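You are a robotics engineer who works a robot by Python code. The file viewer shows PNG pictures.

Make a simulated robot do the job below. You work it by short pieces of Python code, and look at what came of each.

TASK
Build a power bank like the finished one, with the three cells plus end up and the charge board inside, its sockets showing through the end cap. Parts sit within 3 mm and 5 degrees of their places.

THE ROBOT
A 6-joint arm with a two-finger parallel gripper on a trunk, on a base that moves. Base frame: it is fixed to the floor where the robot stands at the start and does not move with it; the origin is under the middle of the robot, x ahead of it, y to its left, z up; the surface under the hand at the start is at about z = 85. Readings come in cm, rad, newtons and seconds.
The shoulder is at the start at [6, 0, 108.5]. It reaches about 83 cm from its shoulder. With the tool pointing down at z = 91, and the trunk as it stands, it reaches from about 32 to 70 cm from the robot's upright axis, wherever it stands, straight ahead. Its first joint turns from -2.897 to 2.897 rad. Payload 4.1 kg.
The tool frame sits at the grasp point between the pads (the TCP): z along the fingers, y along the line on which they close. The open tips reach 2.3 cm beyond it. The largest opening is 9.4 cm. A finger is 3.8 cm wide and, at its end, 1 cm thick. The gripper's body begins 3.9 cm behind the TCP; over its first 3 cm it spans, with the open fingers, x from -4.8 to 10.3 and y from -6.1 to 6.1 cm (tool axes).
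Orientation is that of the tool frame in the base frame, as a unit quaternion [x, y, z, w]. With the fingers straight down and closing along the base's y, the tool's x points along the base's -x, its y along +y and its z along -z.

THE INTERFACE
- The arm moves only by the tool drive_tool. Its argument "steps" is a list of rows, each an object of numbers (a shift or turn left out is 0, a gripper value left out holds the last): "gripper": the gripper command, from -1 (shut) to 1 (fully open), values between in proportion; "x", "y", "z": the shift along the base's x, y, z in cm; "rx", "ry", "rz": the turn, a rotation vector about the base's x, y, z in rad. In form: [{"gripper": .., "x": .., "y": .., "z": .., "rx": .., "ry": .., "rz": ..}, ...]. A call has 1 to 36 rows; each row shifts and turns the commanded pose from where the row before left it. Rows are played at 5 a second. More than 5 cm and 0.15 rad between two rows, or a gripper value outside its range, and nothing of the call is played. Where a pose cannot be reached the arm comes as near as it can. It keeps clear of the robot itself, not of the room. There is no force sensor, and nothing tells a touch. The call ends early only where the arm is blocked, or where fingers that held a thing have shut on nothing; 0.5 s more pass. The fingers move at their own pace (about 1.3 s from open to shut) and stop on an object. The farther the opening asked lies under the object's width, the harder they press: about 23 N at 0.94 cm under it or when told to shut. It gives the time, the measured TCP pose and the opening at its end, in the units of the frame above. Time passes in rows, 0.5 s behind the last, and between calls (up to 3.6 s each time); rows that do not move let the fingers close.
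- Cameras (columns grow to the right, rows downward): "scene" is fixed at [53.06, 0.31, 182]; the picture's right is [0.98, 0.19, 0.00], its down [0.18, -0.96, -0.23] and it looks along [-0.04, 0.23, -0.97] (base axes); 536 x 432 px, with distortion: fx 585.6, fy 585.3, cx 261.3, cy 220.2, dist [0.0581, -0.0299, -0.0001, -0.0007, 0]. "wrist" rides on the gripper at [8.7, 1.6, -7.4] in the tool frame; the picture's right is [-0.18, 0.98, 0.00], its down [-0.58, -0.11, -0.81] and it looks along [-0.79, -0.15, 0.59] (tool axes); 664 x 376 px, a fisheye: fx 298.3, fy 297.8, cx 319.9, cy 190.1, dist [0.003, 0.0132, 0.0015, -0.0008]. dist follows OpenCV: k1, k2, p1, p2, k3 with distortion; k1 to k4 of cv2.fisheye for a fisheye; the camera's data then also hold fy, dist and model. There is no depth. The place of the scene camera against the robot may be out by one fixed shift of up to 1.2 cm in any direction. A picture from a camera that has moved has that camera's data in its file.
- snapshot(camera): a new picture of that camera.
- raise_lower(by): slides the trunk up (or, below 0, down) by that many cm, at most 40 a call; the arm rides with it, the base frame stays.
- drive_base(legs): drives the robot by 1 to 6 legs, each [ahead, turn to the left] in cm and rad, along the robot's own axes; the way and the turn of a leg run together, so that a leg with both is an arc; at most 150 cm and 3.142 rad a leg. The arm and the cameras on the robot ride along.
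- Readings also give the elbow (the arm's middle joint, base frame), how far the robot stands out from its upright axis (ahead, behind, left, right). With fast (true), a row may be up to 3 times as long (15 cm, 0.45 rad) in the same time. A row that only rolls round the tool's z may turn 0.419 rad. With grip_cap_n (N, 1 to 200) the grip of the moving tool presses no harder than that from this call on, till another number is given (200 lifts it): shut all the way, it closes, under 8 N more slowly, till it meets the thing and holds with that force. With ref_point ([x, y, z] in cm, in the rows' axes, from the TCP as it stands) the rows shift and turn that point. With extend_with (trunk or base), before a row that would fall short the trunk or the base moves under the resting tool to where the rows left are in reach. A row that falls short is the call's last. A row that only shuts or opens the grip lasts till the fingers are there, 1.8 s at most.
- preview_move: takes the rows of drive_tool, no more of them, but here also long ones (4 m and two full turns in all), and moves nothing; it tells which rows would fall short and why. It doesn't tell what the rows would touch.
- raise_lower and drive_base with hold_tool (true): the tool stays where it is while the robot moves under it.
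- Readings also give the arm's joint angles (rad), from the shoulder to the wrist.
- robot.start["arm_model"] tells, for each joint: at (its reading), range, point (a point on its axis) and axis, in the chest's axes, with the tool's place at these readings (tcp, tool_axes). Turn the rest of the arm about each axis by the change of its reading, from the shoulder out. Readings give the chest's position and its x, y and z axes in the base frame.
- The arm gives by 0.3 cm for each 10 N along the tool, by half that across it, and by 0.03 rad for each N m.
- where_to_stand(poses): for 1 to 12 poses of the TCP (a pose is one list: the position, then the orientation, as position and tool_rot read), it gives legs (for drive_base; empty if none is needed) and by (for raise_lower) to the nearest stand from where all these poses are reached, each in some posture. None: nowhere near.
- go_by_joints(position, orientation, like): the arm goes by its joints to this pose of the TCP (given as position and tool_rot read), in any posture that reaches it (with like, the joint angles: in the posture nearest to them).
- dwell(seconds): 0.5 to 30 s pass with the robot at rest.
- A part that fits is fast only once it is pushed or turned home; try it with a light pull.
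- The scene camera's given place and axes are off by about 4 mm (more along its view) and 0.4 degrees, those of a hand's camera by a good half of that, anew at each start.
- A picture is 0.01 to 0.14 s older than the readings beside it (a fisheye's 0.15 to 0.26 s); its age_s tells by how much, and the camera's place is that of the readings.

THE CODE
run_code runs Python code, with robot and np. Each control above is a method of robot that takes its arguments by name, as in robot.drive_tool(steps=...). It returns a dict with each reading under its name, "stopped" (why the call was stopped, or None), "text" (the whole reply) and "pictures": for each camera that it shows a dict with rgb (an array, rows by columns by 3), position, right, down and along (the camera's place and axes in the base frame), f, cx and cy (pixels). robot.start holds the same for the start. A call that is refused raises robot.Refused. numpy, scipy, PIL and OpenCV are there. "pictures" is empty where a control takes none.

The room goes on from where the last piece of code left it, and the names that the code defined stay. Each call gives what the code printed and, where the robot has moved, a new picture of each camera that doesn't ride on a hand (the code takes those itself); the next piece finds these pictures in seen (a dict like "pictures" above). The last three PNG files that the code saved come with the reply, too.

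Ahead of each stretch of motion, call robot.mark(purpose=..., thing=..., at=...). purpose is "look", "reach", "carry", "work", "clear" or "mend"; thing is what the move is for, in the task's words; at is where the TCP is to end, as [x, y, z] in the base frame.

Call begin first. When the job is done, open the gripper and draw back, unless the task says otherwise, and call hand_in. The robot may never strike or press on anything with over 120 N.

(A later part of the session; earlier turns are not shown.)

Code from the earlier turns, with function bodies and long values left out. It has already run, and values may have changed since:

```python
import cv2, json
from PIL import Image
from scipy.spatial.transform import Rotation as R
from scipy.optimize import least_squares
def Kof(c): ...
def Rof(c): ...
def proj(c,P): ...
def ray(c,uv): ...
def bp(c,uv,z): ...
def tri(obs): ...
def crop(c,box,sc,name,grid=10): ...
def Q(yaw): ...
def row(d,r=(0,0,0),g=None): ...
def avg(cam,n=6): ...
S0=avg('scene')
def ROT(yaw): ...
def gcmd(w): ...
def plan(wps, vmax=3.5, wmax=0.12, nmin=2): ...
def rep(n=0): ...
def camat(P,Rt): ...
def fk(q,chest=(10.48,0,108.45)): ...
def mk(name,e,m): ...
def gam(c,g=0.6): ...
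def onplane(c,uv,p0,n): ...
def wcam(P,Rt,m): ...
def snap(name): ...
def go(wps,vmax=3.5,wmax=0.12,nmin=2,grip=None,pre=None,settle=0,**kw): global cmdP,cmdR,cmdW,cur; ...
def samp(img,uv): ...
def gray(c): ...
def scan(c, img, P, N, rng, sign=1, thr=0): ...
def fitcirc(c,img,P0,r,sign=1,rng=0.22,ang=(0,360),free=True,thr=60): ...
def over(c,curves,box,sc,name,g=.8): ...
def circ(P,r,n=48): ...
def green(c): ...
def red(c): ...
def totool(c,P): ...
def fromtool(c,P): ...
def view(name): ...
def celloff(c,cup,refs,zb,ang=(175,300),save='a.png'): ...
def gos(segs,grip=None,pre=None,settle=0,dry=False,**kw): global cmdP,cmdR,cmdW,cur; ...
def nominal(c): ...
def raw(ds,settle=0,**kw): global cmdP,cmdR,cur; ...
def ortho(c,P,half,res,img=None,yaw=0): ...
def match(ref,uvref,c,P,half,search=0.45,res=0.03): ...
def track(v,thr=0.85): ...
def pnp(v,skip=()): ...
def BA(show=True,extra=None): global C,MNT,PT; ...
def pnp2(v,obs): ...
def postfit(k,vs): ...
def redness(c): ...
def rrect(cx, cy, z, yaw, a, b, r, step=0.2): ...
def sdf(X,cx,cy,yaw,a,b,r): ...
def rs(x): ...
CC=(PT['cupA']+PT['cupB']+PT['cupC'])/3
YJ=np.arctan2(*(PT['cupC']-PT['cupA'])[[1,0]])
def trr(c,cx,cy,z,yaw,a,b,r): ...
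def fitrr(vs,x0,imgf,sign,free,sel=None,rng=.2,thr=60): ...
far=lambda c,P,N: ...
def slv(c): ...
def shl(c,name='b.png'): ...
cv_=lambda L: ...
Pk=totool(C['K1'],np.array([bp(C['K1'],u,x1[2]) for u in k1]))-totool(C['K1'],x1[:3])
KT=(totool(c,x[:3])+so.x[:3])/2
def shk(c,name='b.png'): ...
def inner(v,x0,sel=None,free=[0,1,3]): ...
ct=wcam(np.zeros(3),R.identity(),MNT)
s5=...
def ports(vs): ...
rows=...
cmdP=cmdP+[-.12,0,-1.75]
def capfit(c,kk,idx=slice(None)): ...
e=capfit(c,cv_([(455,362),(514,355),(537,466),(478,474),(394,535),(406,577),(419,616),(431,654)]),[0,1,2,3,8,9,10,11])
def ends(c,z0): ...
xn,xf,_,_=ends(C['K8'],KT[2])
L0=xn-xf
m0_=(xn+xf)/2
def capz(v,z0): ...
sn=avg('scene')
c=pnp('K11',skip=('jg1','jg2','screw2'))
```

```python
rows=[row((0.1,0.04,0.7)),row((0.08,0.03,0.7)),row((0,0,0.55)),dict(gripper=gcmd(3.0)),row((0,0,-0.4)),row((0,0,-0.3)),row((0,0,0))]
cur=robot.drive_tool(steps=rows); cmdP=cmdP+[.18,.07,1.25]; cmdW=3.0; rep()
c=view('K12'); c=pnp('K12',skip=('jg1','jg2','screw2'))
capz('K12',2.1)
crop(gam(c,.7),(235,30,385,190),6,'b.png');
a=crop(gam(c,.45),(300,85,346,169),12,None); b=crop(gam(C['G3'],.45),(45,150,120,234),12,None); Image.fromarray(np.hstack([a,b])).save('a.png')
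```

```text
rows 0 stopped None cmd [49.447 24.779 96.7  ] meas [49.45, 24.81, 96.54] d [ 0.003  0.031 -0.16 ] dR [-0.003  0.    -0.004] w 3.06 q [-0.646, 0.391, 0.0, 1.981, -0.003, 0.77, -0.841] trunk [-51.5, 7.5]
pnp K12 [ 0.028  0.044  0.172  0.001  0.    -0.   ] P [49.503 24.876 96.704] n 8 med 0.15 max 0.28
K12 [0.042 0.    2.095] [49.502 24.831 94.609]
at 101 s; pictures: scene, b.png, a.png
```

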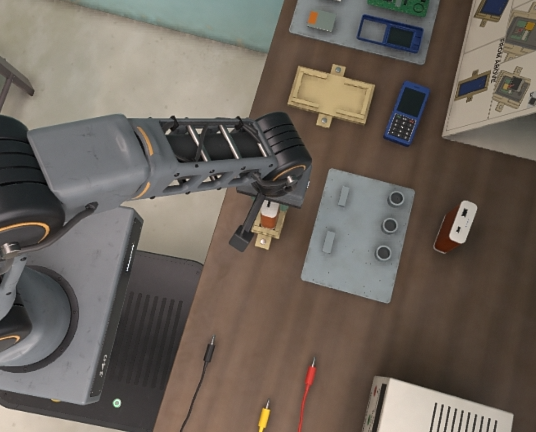

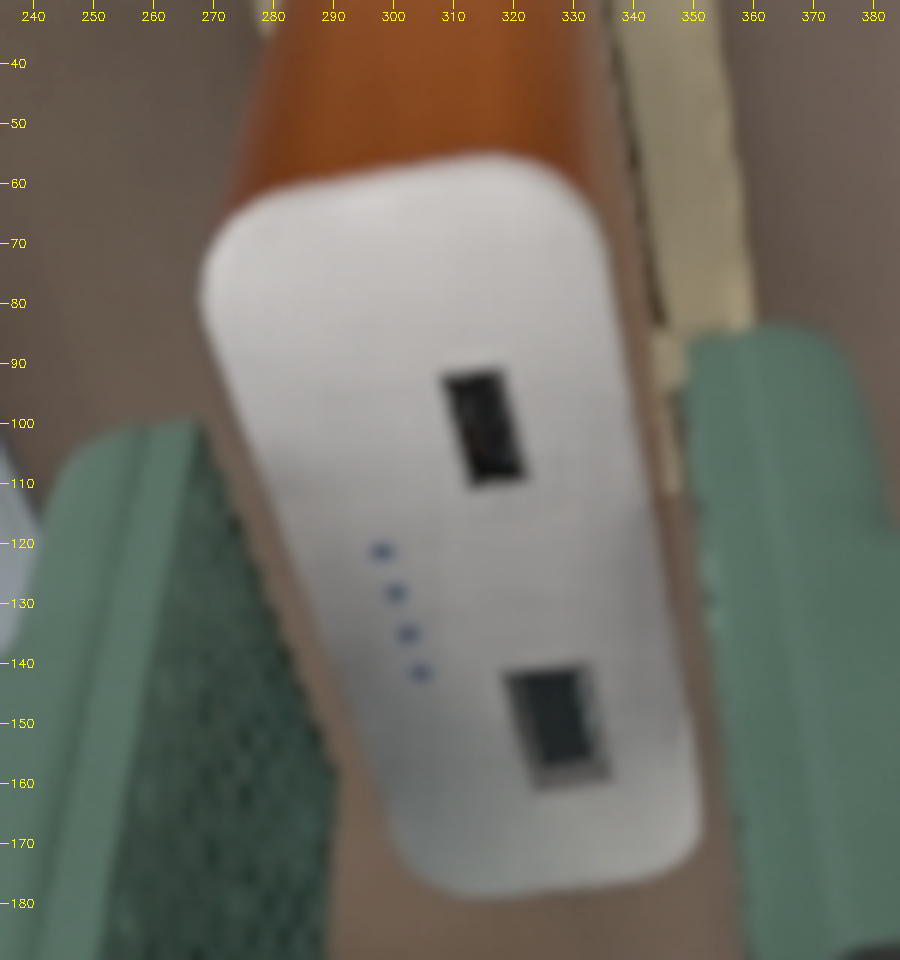

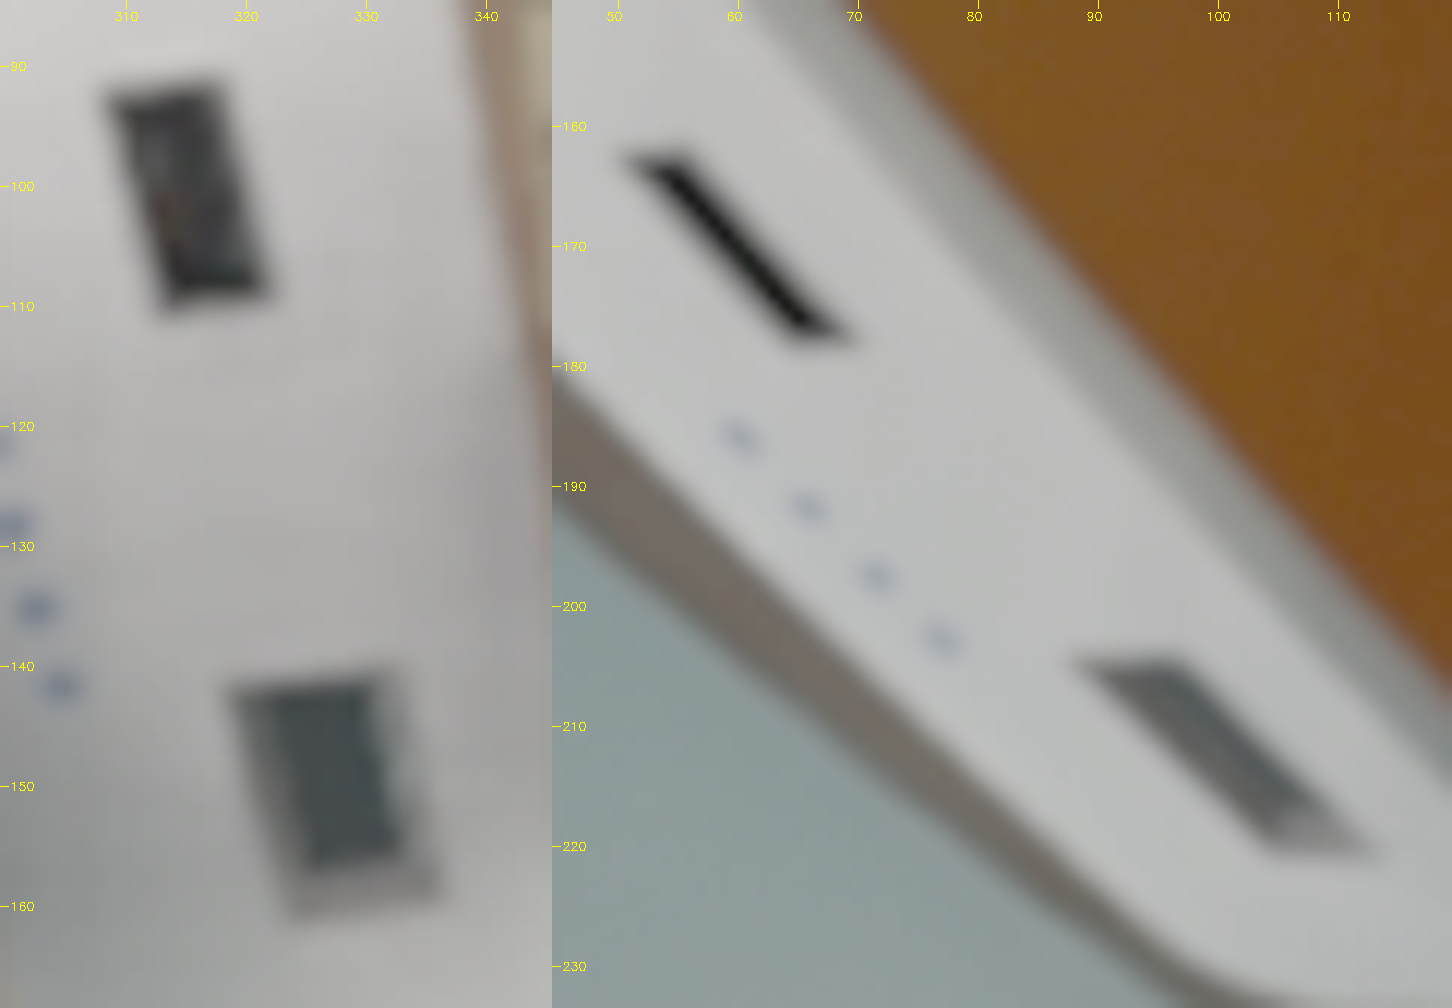

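```python
rows=[dict(gripper=-1),row((0,0,0.2)),row((0,0,0.2)),row((0,0,0.1)),row((0,0,0))]
cur=robot.drive_tool(steps=rows,grip_cap_n=10); cmdP=cmdP+[0,0,.5]; cmdW=0; rep()
c=view('K13'); c=pnp('K13',skip=('jg1','jg2','screw2'))
capz('K13',2.1)
a=crop(gam(C['K12'],.7),(255,0,375,190),6,None); b=crop(gam(c,.7),(255,0,375,190),6,None); Image.fromarray(np.hstack([a,b])).save('a.png')
a=crop(gam(C['K12'],.45),(300,85,346,169),12,None); b=crop(gam(c,.45),(300,85,346,169),12,None); Image.fromarray(np.hstack([a,b])).save('b.png')
```

```text
rows 0 stopped None cmd [49.447 24.779 97.2  ] meas [49.61, 24.91, 96.93] d [ 0.163  0.131 -0.27 ] dR [-0.001  0.001 -0.004] w 2.47 q [-0.644, 0.386, 0.0, 1.974, -0.002, 0.784, -0.845] trunk [-51.5, 7.5]
pnp K13 [-0.041  0.013 -0.032  0.     0.001  0.   ] P [49.532 24.875 96.916] n 8 med 0.12 max 0.15
K13 [0.068 0.    1.968] [49.524 24.804 94.948]
at 103 s; pictures: scene, a.png, b.png
```

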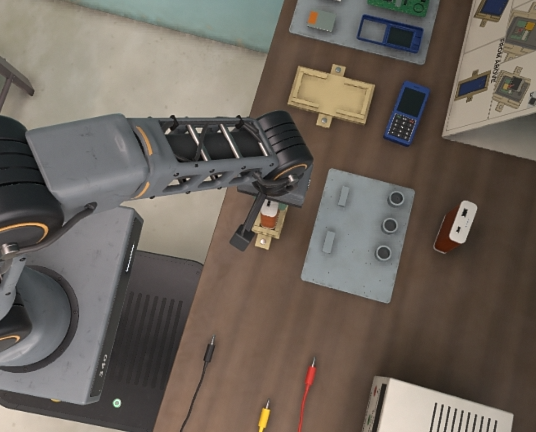

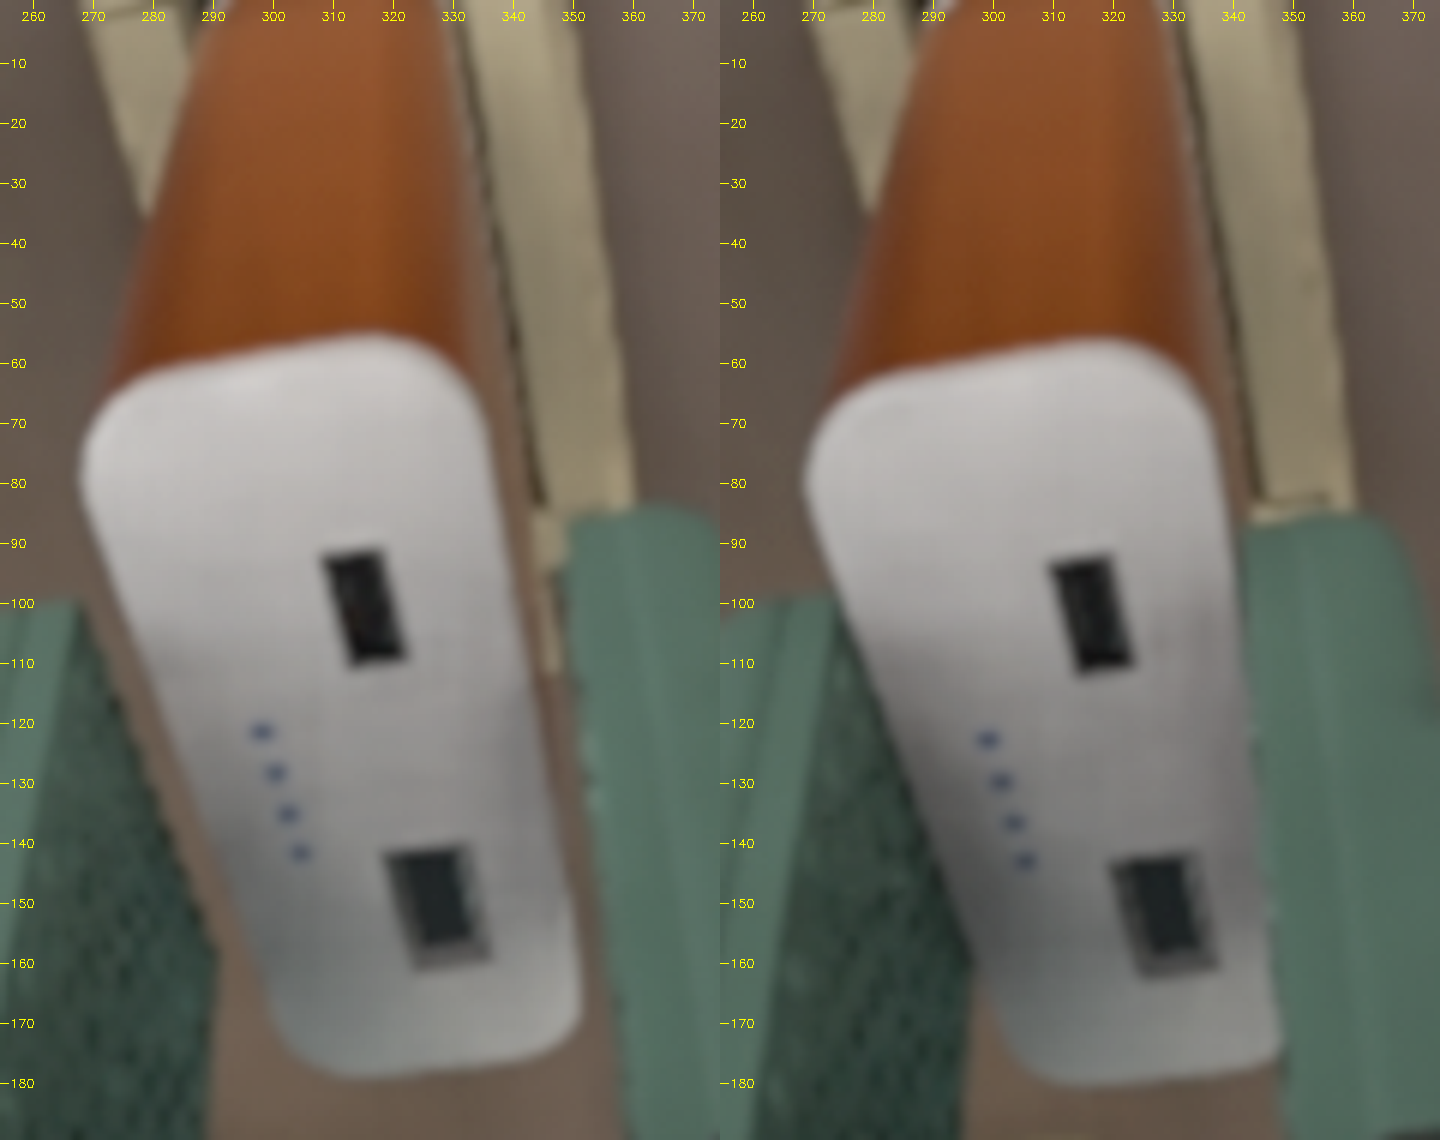

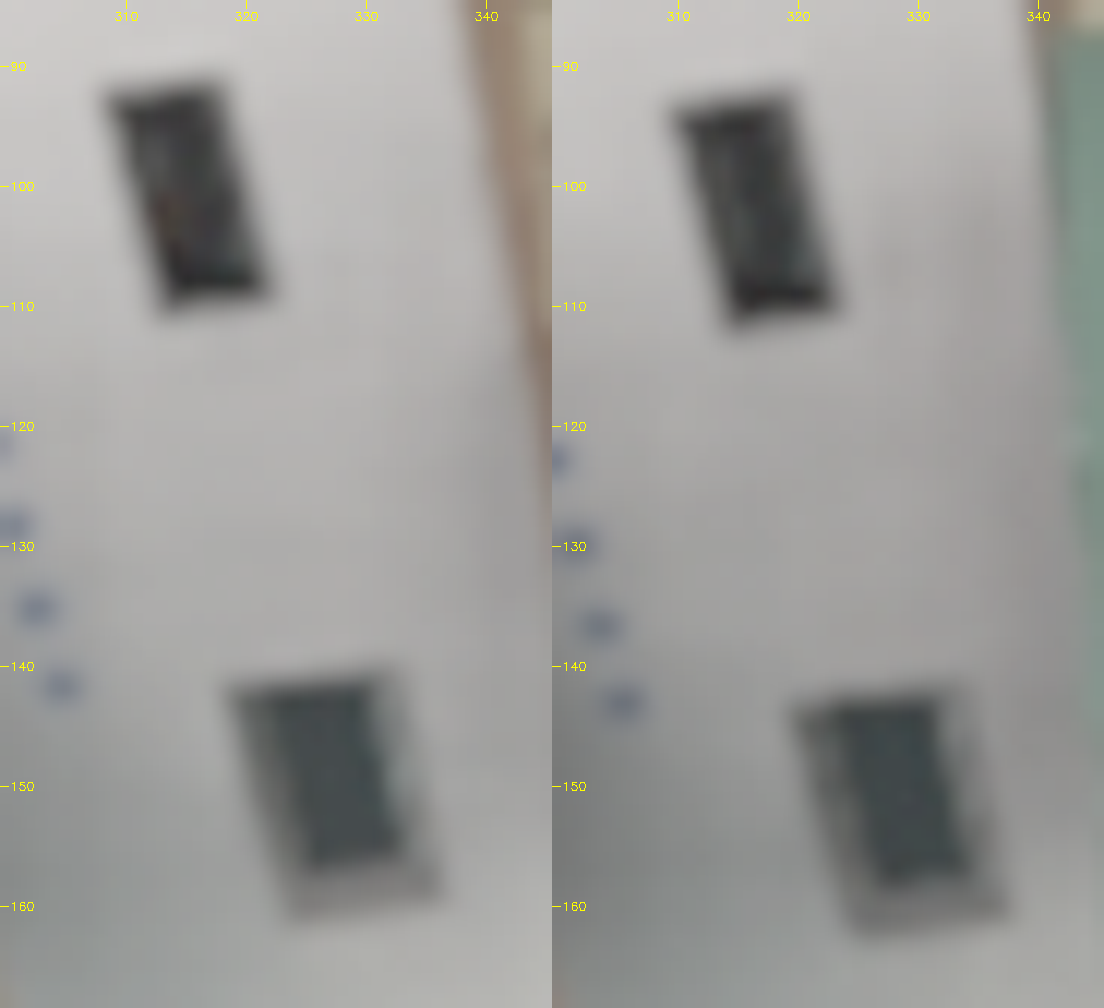

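```python
s_up=avg('scene')
raw([(0,0,-0.3),(0,0,-0.28)])
robot.mark(purpose='clear',thing='power bank',at=[52,9,108])
go([(cmdP+[0,0,2.5],None,None),((52,9,108),None,9.4)],vmax=3,pre=4.0,settle=1,grip_cap_n=200)
c=view('E1')
sn=avg('scene'); cs=dict(C['S0']); cs['rgb']=sn['rgb']
crop(sn,(235,160,495,310),5,'a.png',0)
crop(gam(c,.7),(150,80,420,240),5,'b.png',0)
Image.fromarray(np.hstack([crop(s_up,(245,165,300,255),11,None),crop(sn,(245,165,300,255),11,None)])).save('c.png')
```

```text
rows 2 stopped None cmd [49.447 24.779 96.62 ] meas [49.55, 24.88, 96.69] d [0.103 0.101 0.07 ] dR [-0.003 -0.003 -0.004] w 2.47 q [-0.646, 0.394, 0.0, 1.977, -0.002, 0.771, -0.843] trunk [-51.5, 7.5]
  fk [49.548 24.889 96.543]
rows 11 stopped None cmd [ 52.   9. 108.] meas [52.27, 9.11, 108.01] d [0.27 0.11 0.01] dR [ 0.001 -0.001 -0.001] w 9.37 q [-0.251, 0.07, 0.0, 2.023, 0.002, 1.047, -1.243] trunk [-51.5, 7.5]
  fk [ 52.153   9.17  107.98 ]
at 107 s; pictures: scene, a.png, b.png, c.png
```

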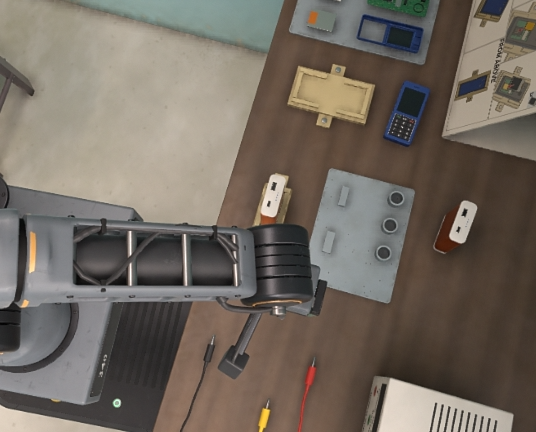

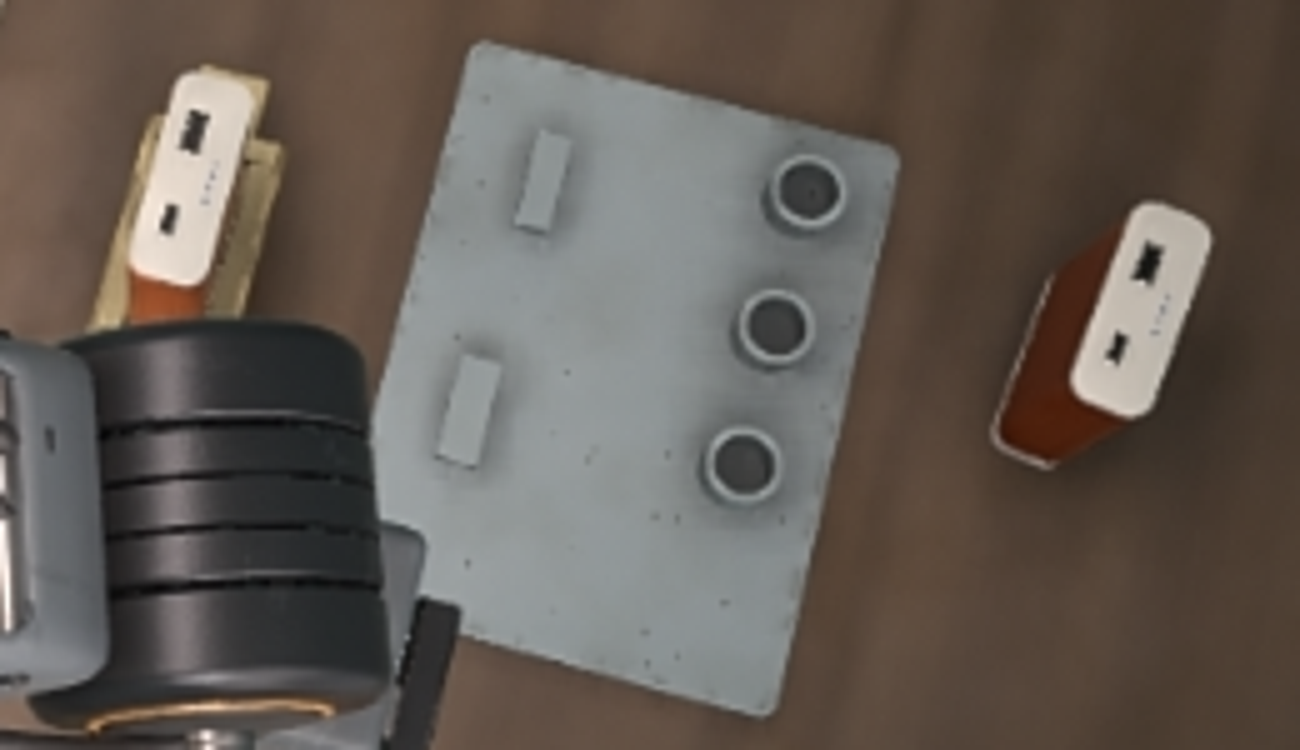

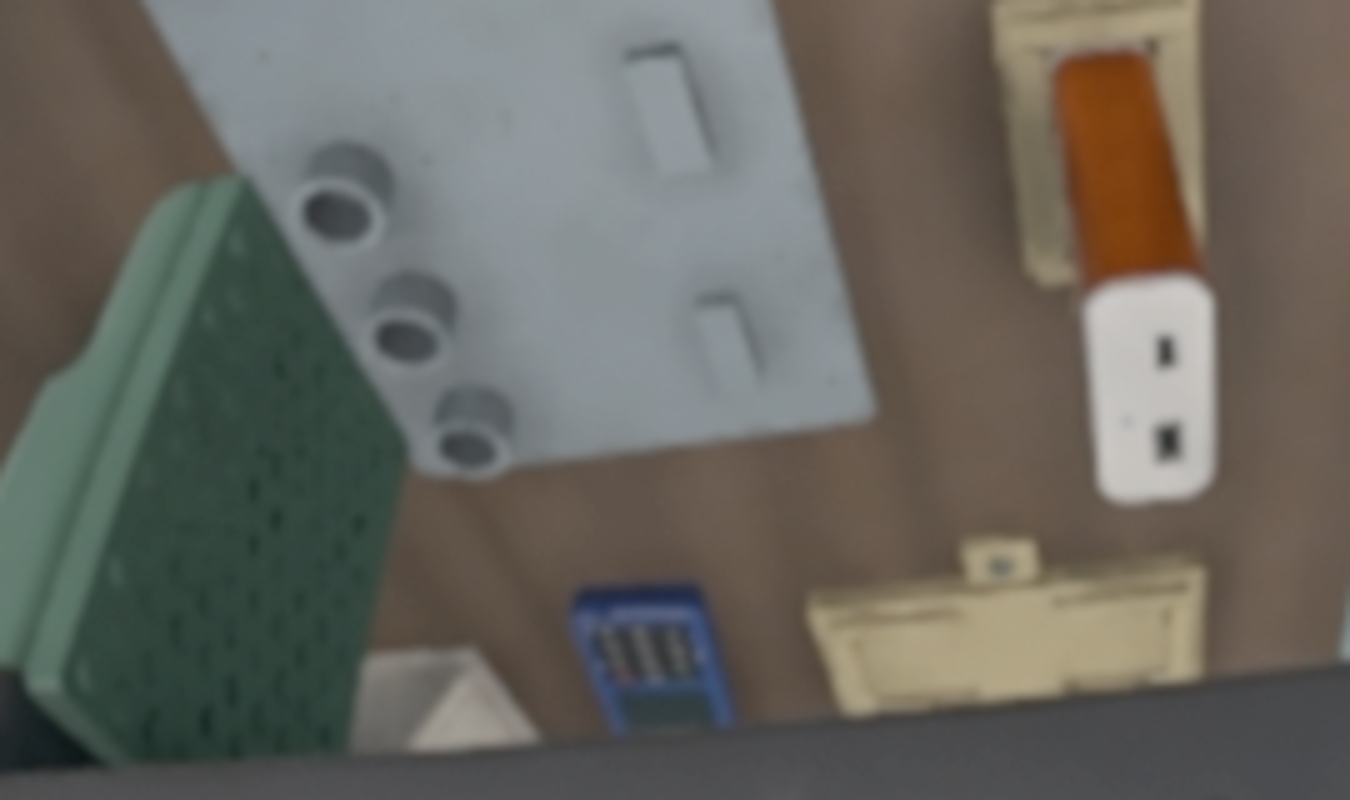

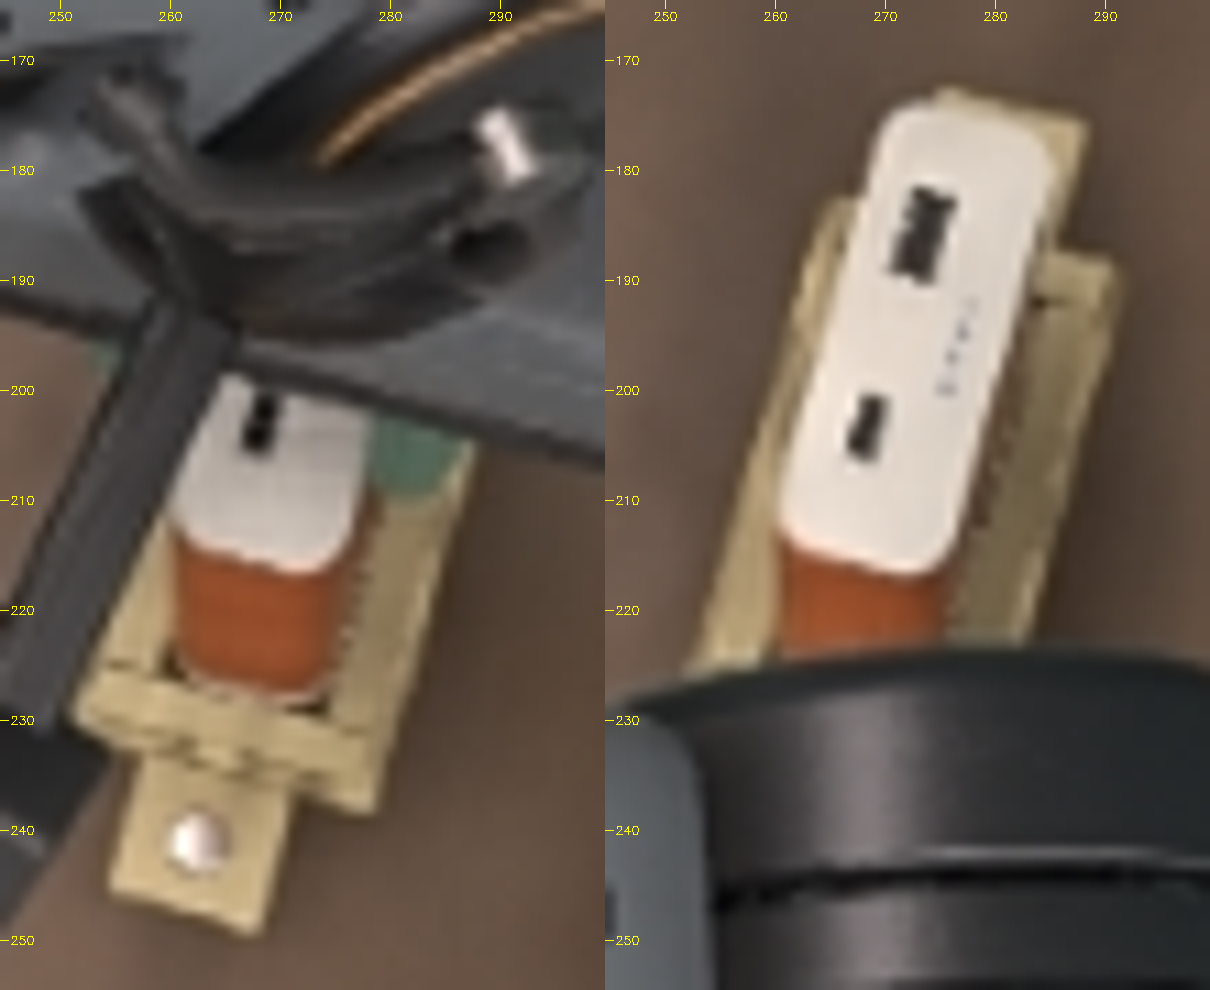

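```python
c=pnp('E1',skip=('jg1','jg2','screw2'))
for k,a,b in (('A',(273.4,185.9),(383,167.8)),('C',(268.2,203.4),(382.7,149.7))): print(k,tri([(cs,a),(c,b)]))
over(c,[rrect(CC[0],CC[1],z,YJ,3.35,1.25,.73)[0] for z in (94.52,94.22,86.42)],(335,70,405,190),9,'a.png',.7)
d_=np.abs(cv2.GaussianBlur(sn['rgb'],(3,3),0).astype(float)-cv2.GaussianBlur(S0['rgb'],(3,3),0)).max(2); Image.fromarray(np.clip(d_*3,0,255).astype(np.uint8)).resize((1072,864)).save('b.png')
```

```text
pnp E1 [-0.059 -0.036 -0.029  0.001  0.001  0.001] P [ 52.106   9.161 107.969] n 6 med 0.24 max 0.37
A (array([49.399, 26.337, 94.464]), [array([0.1, 0. ]), array([ 0.1, -0. ])])
C (array([49.131, 23.445, 94.469]), [array([0.1, 0. ]), array([ 0.2, -0. ])])
at 107 s; pictures: a.png, b.png
```

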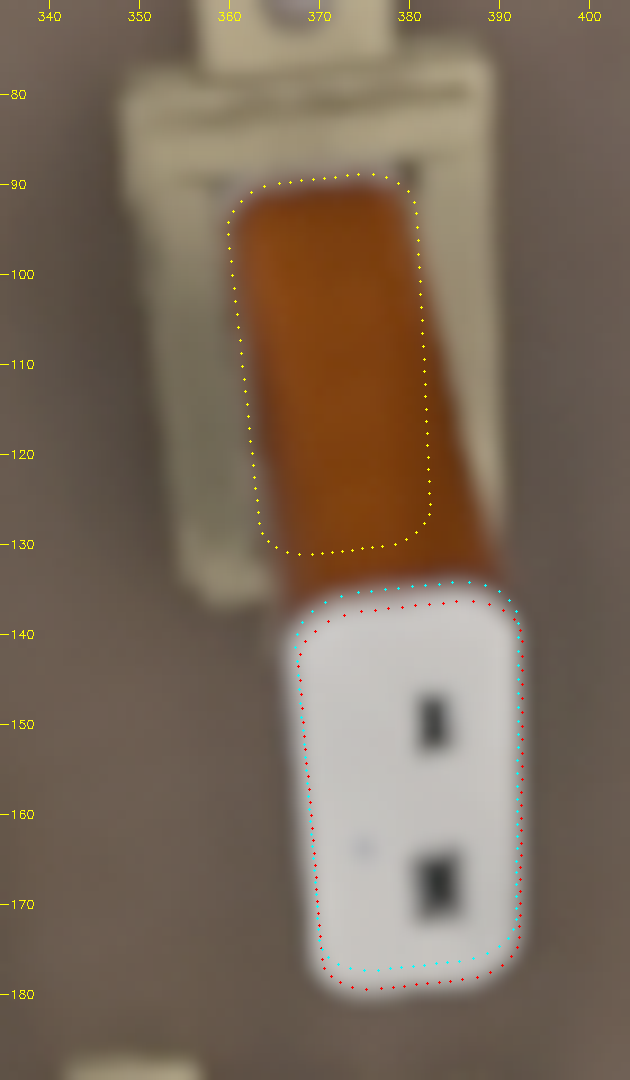

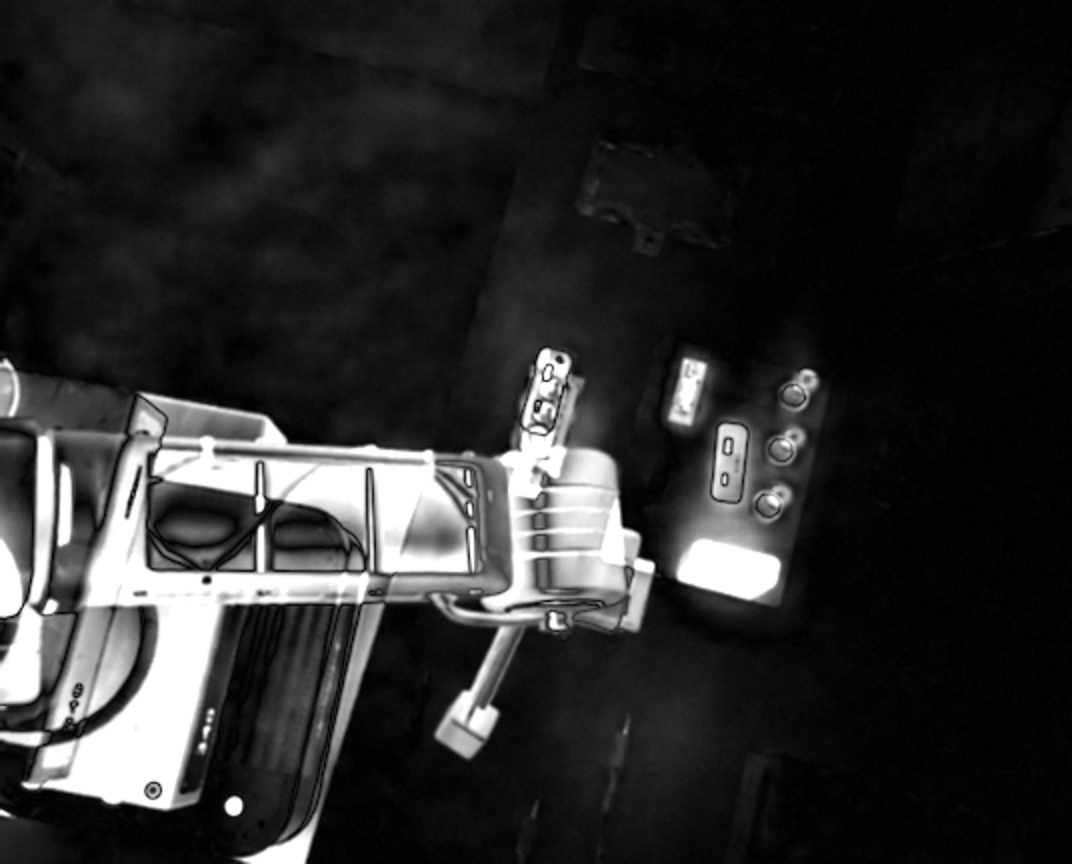

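Request:
hand_in()

```text
Handed in.
```

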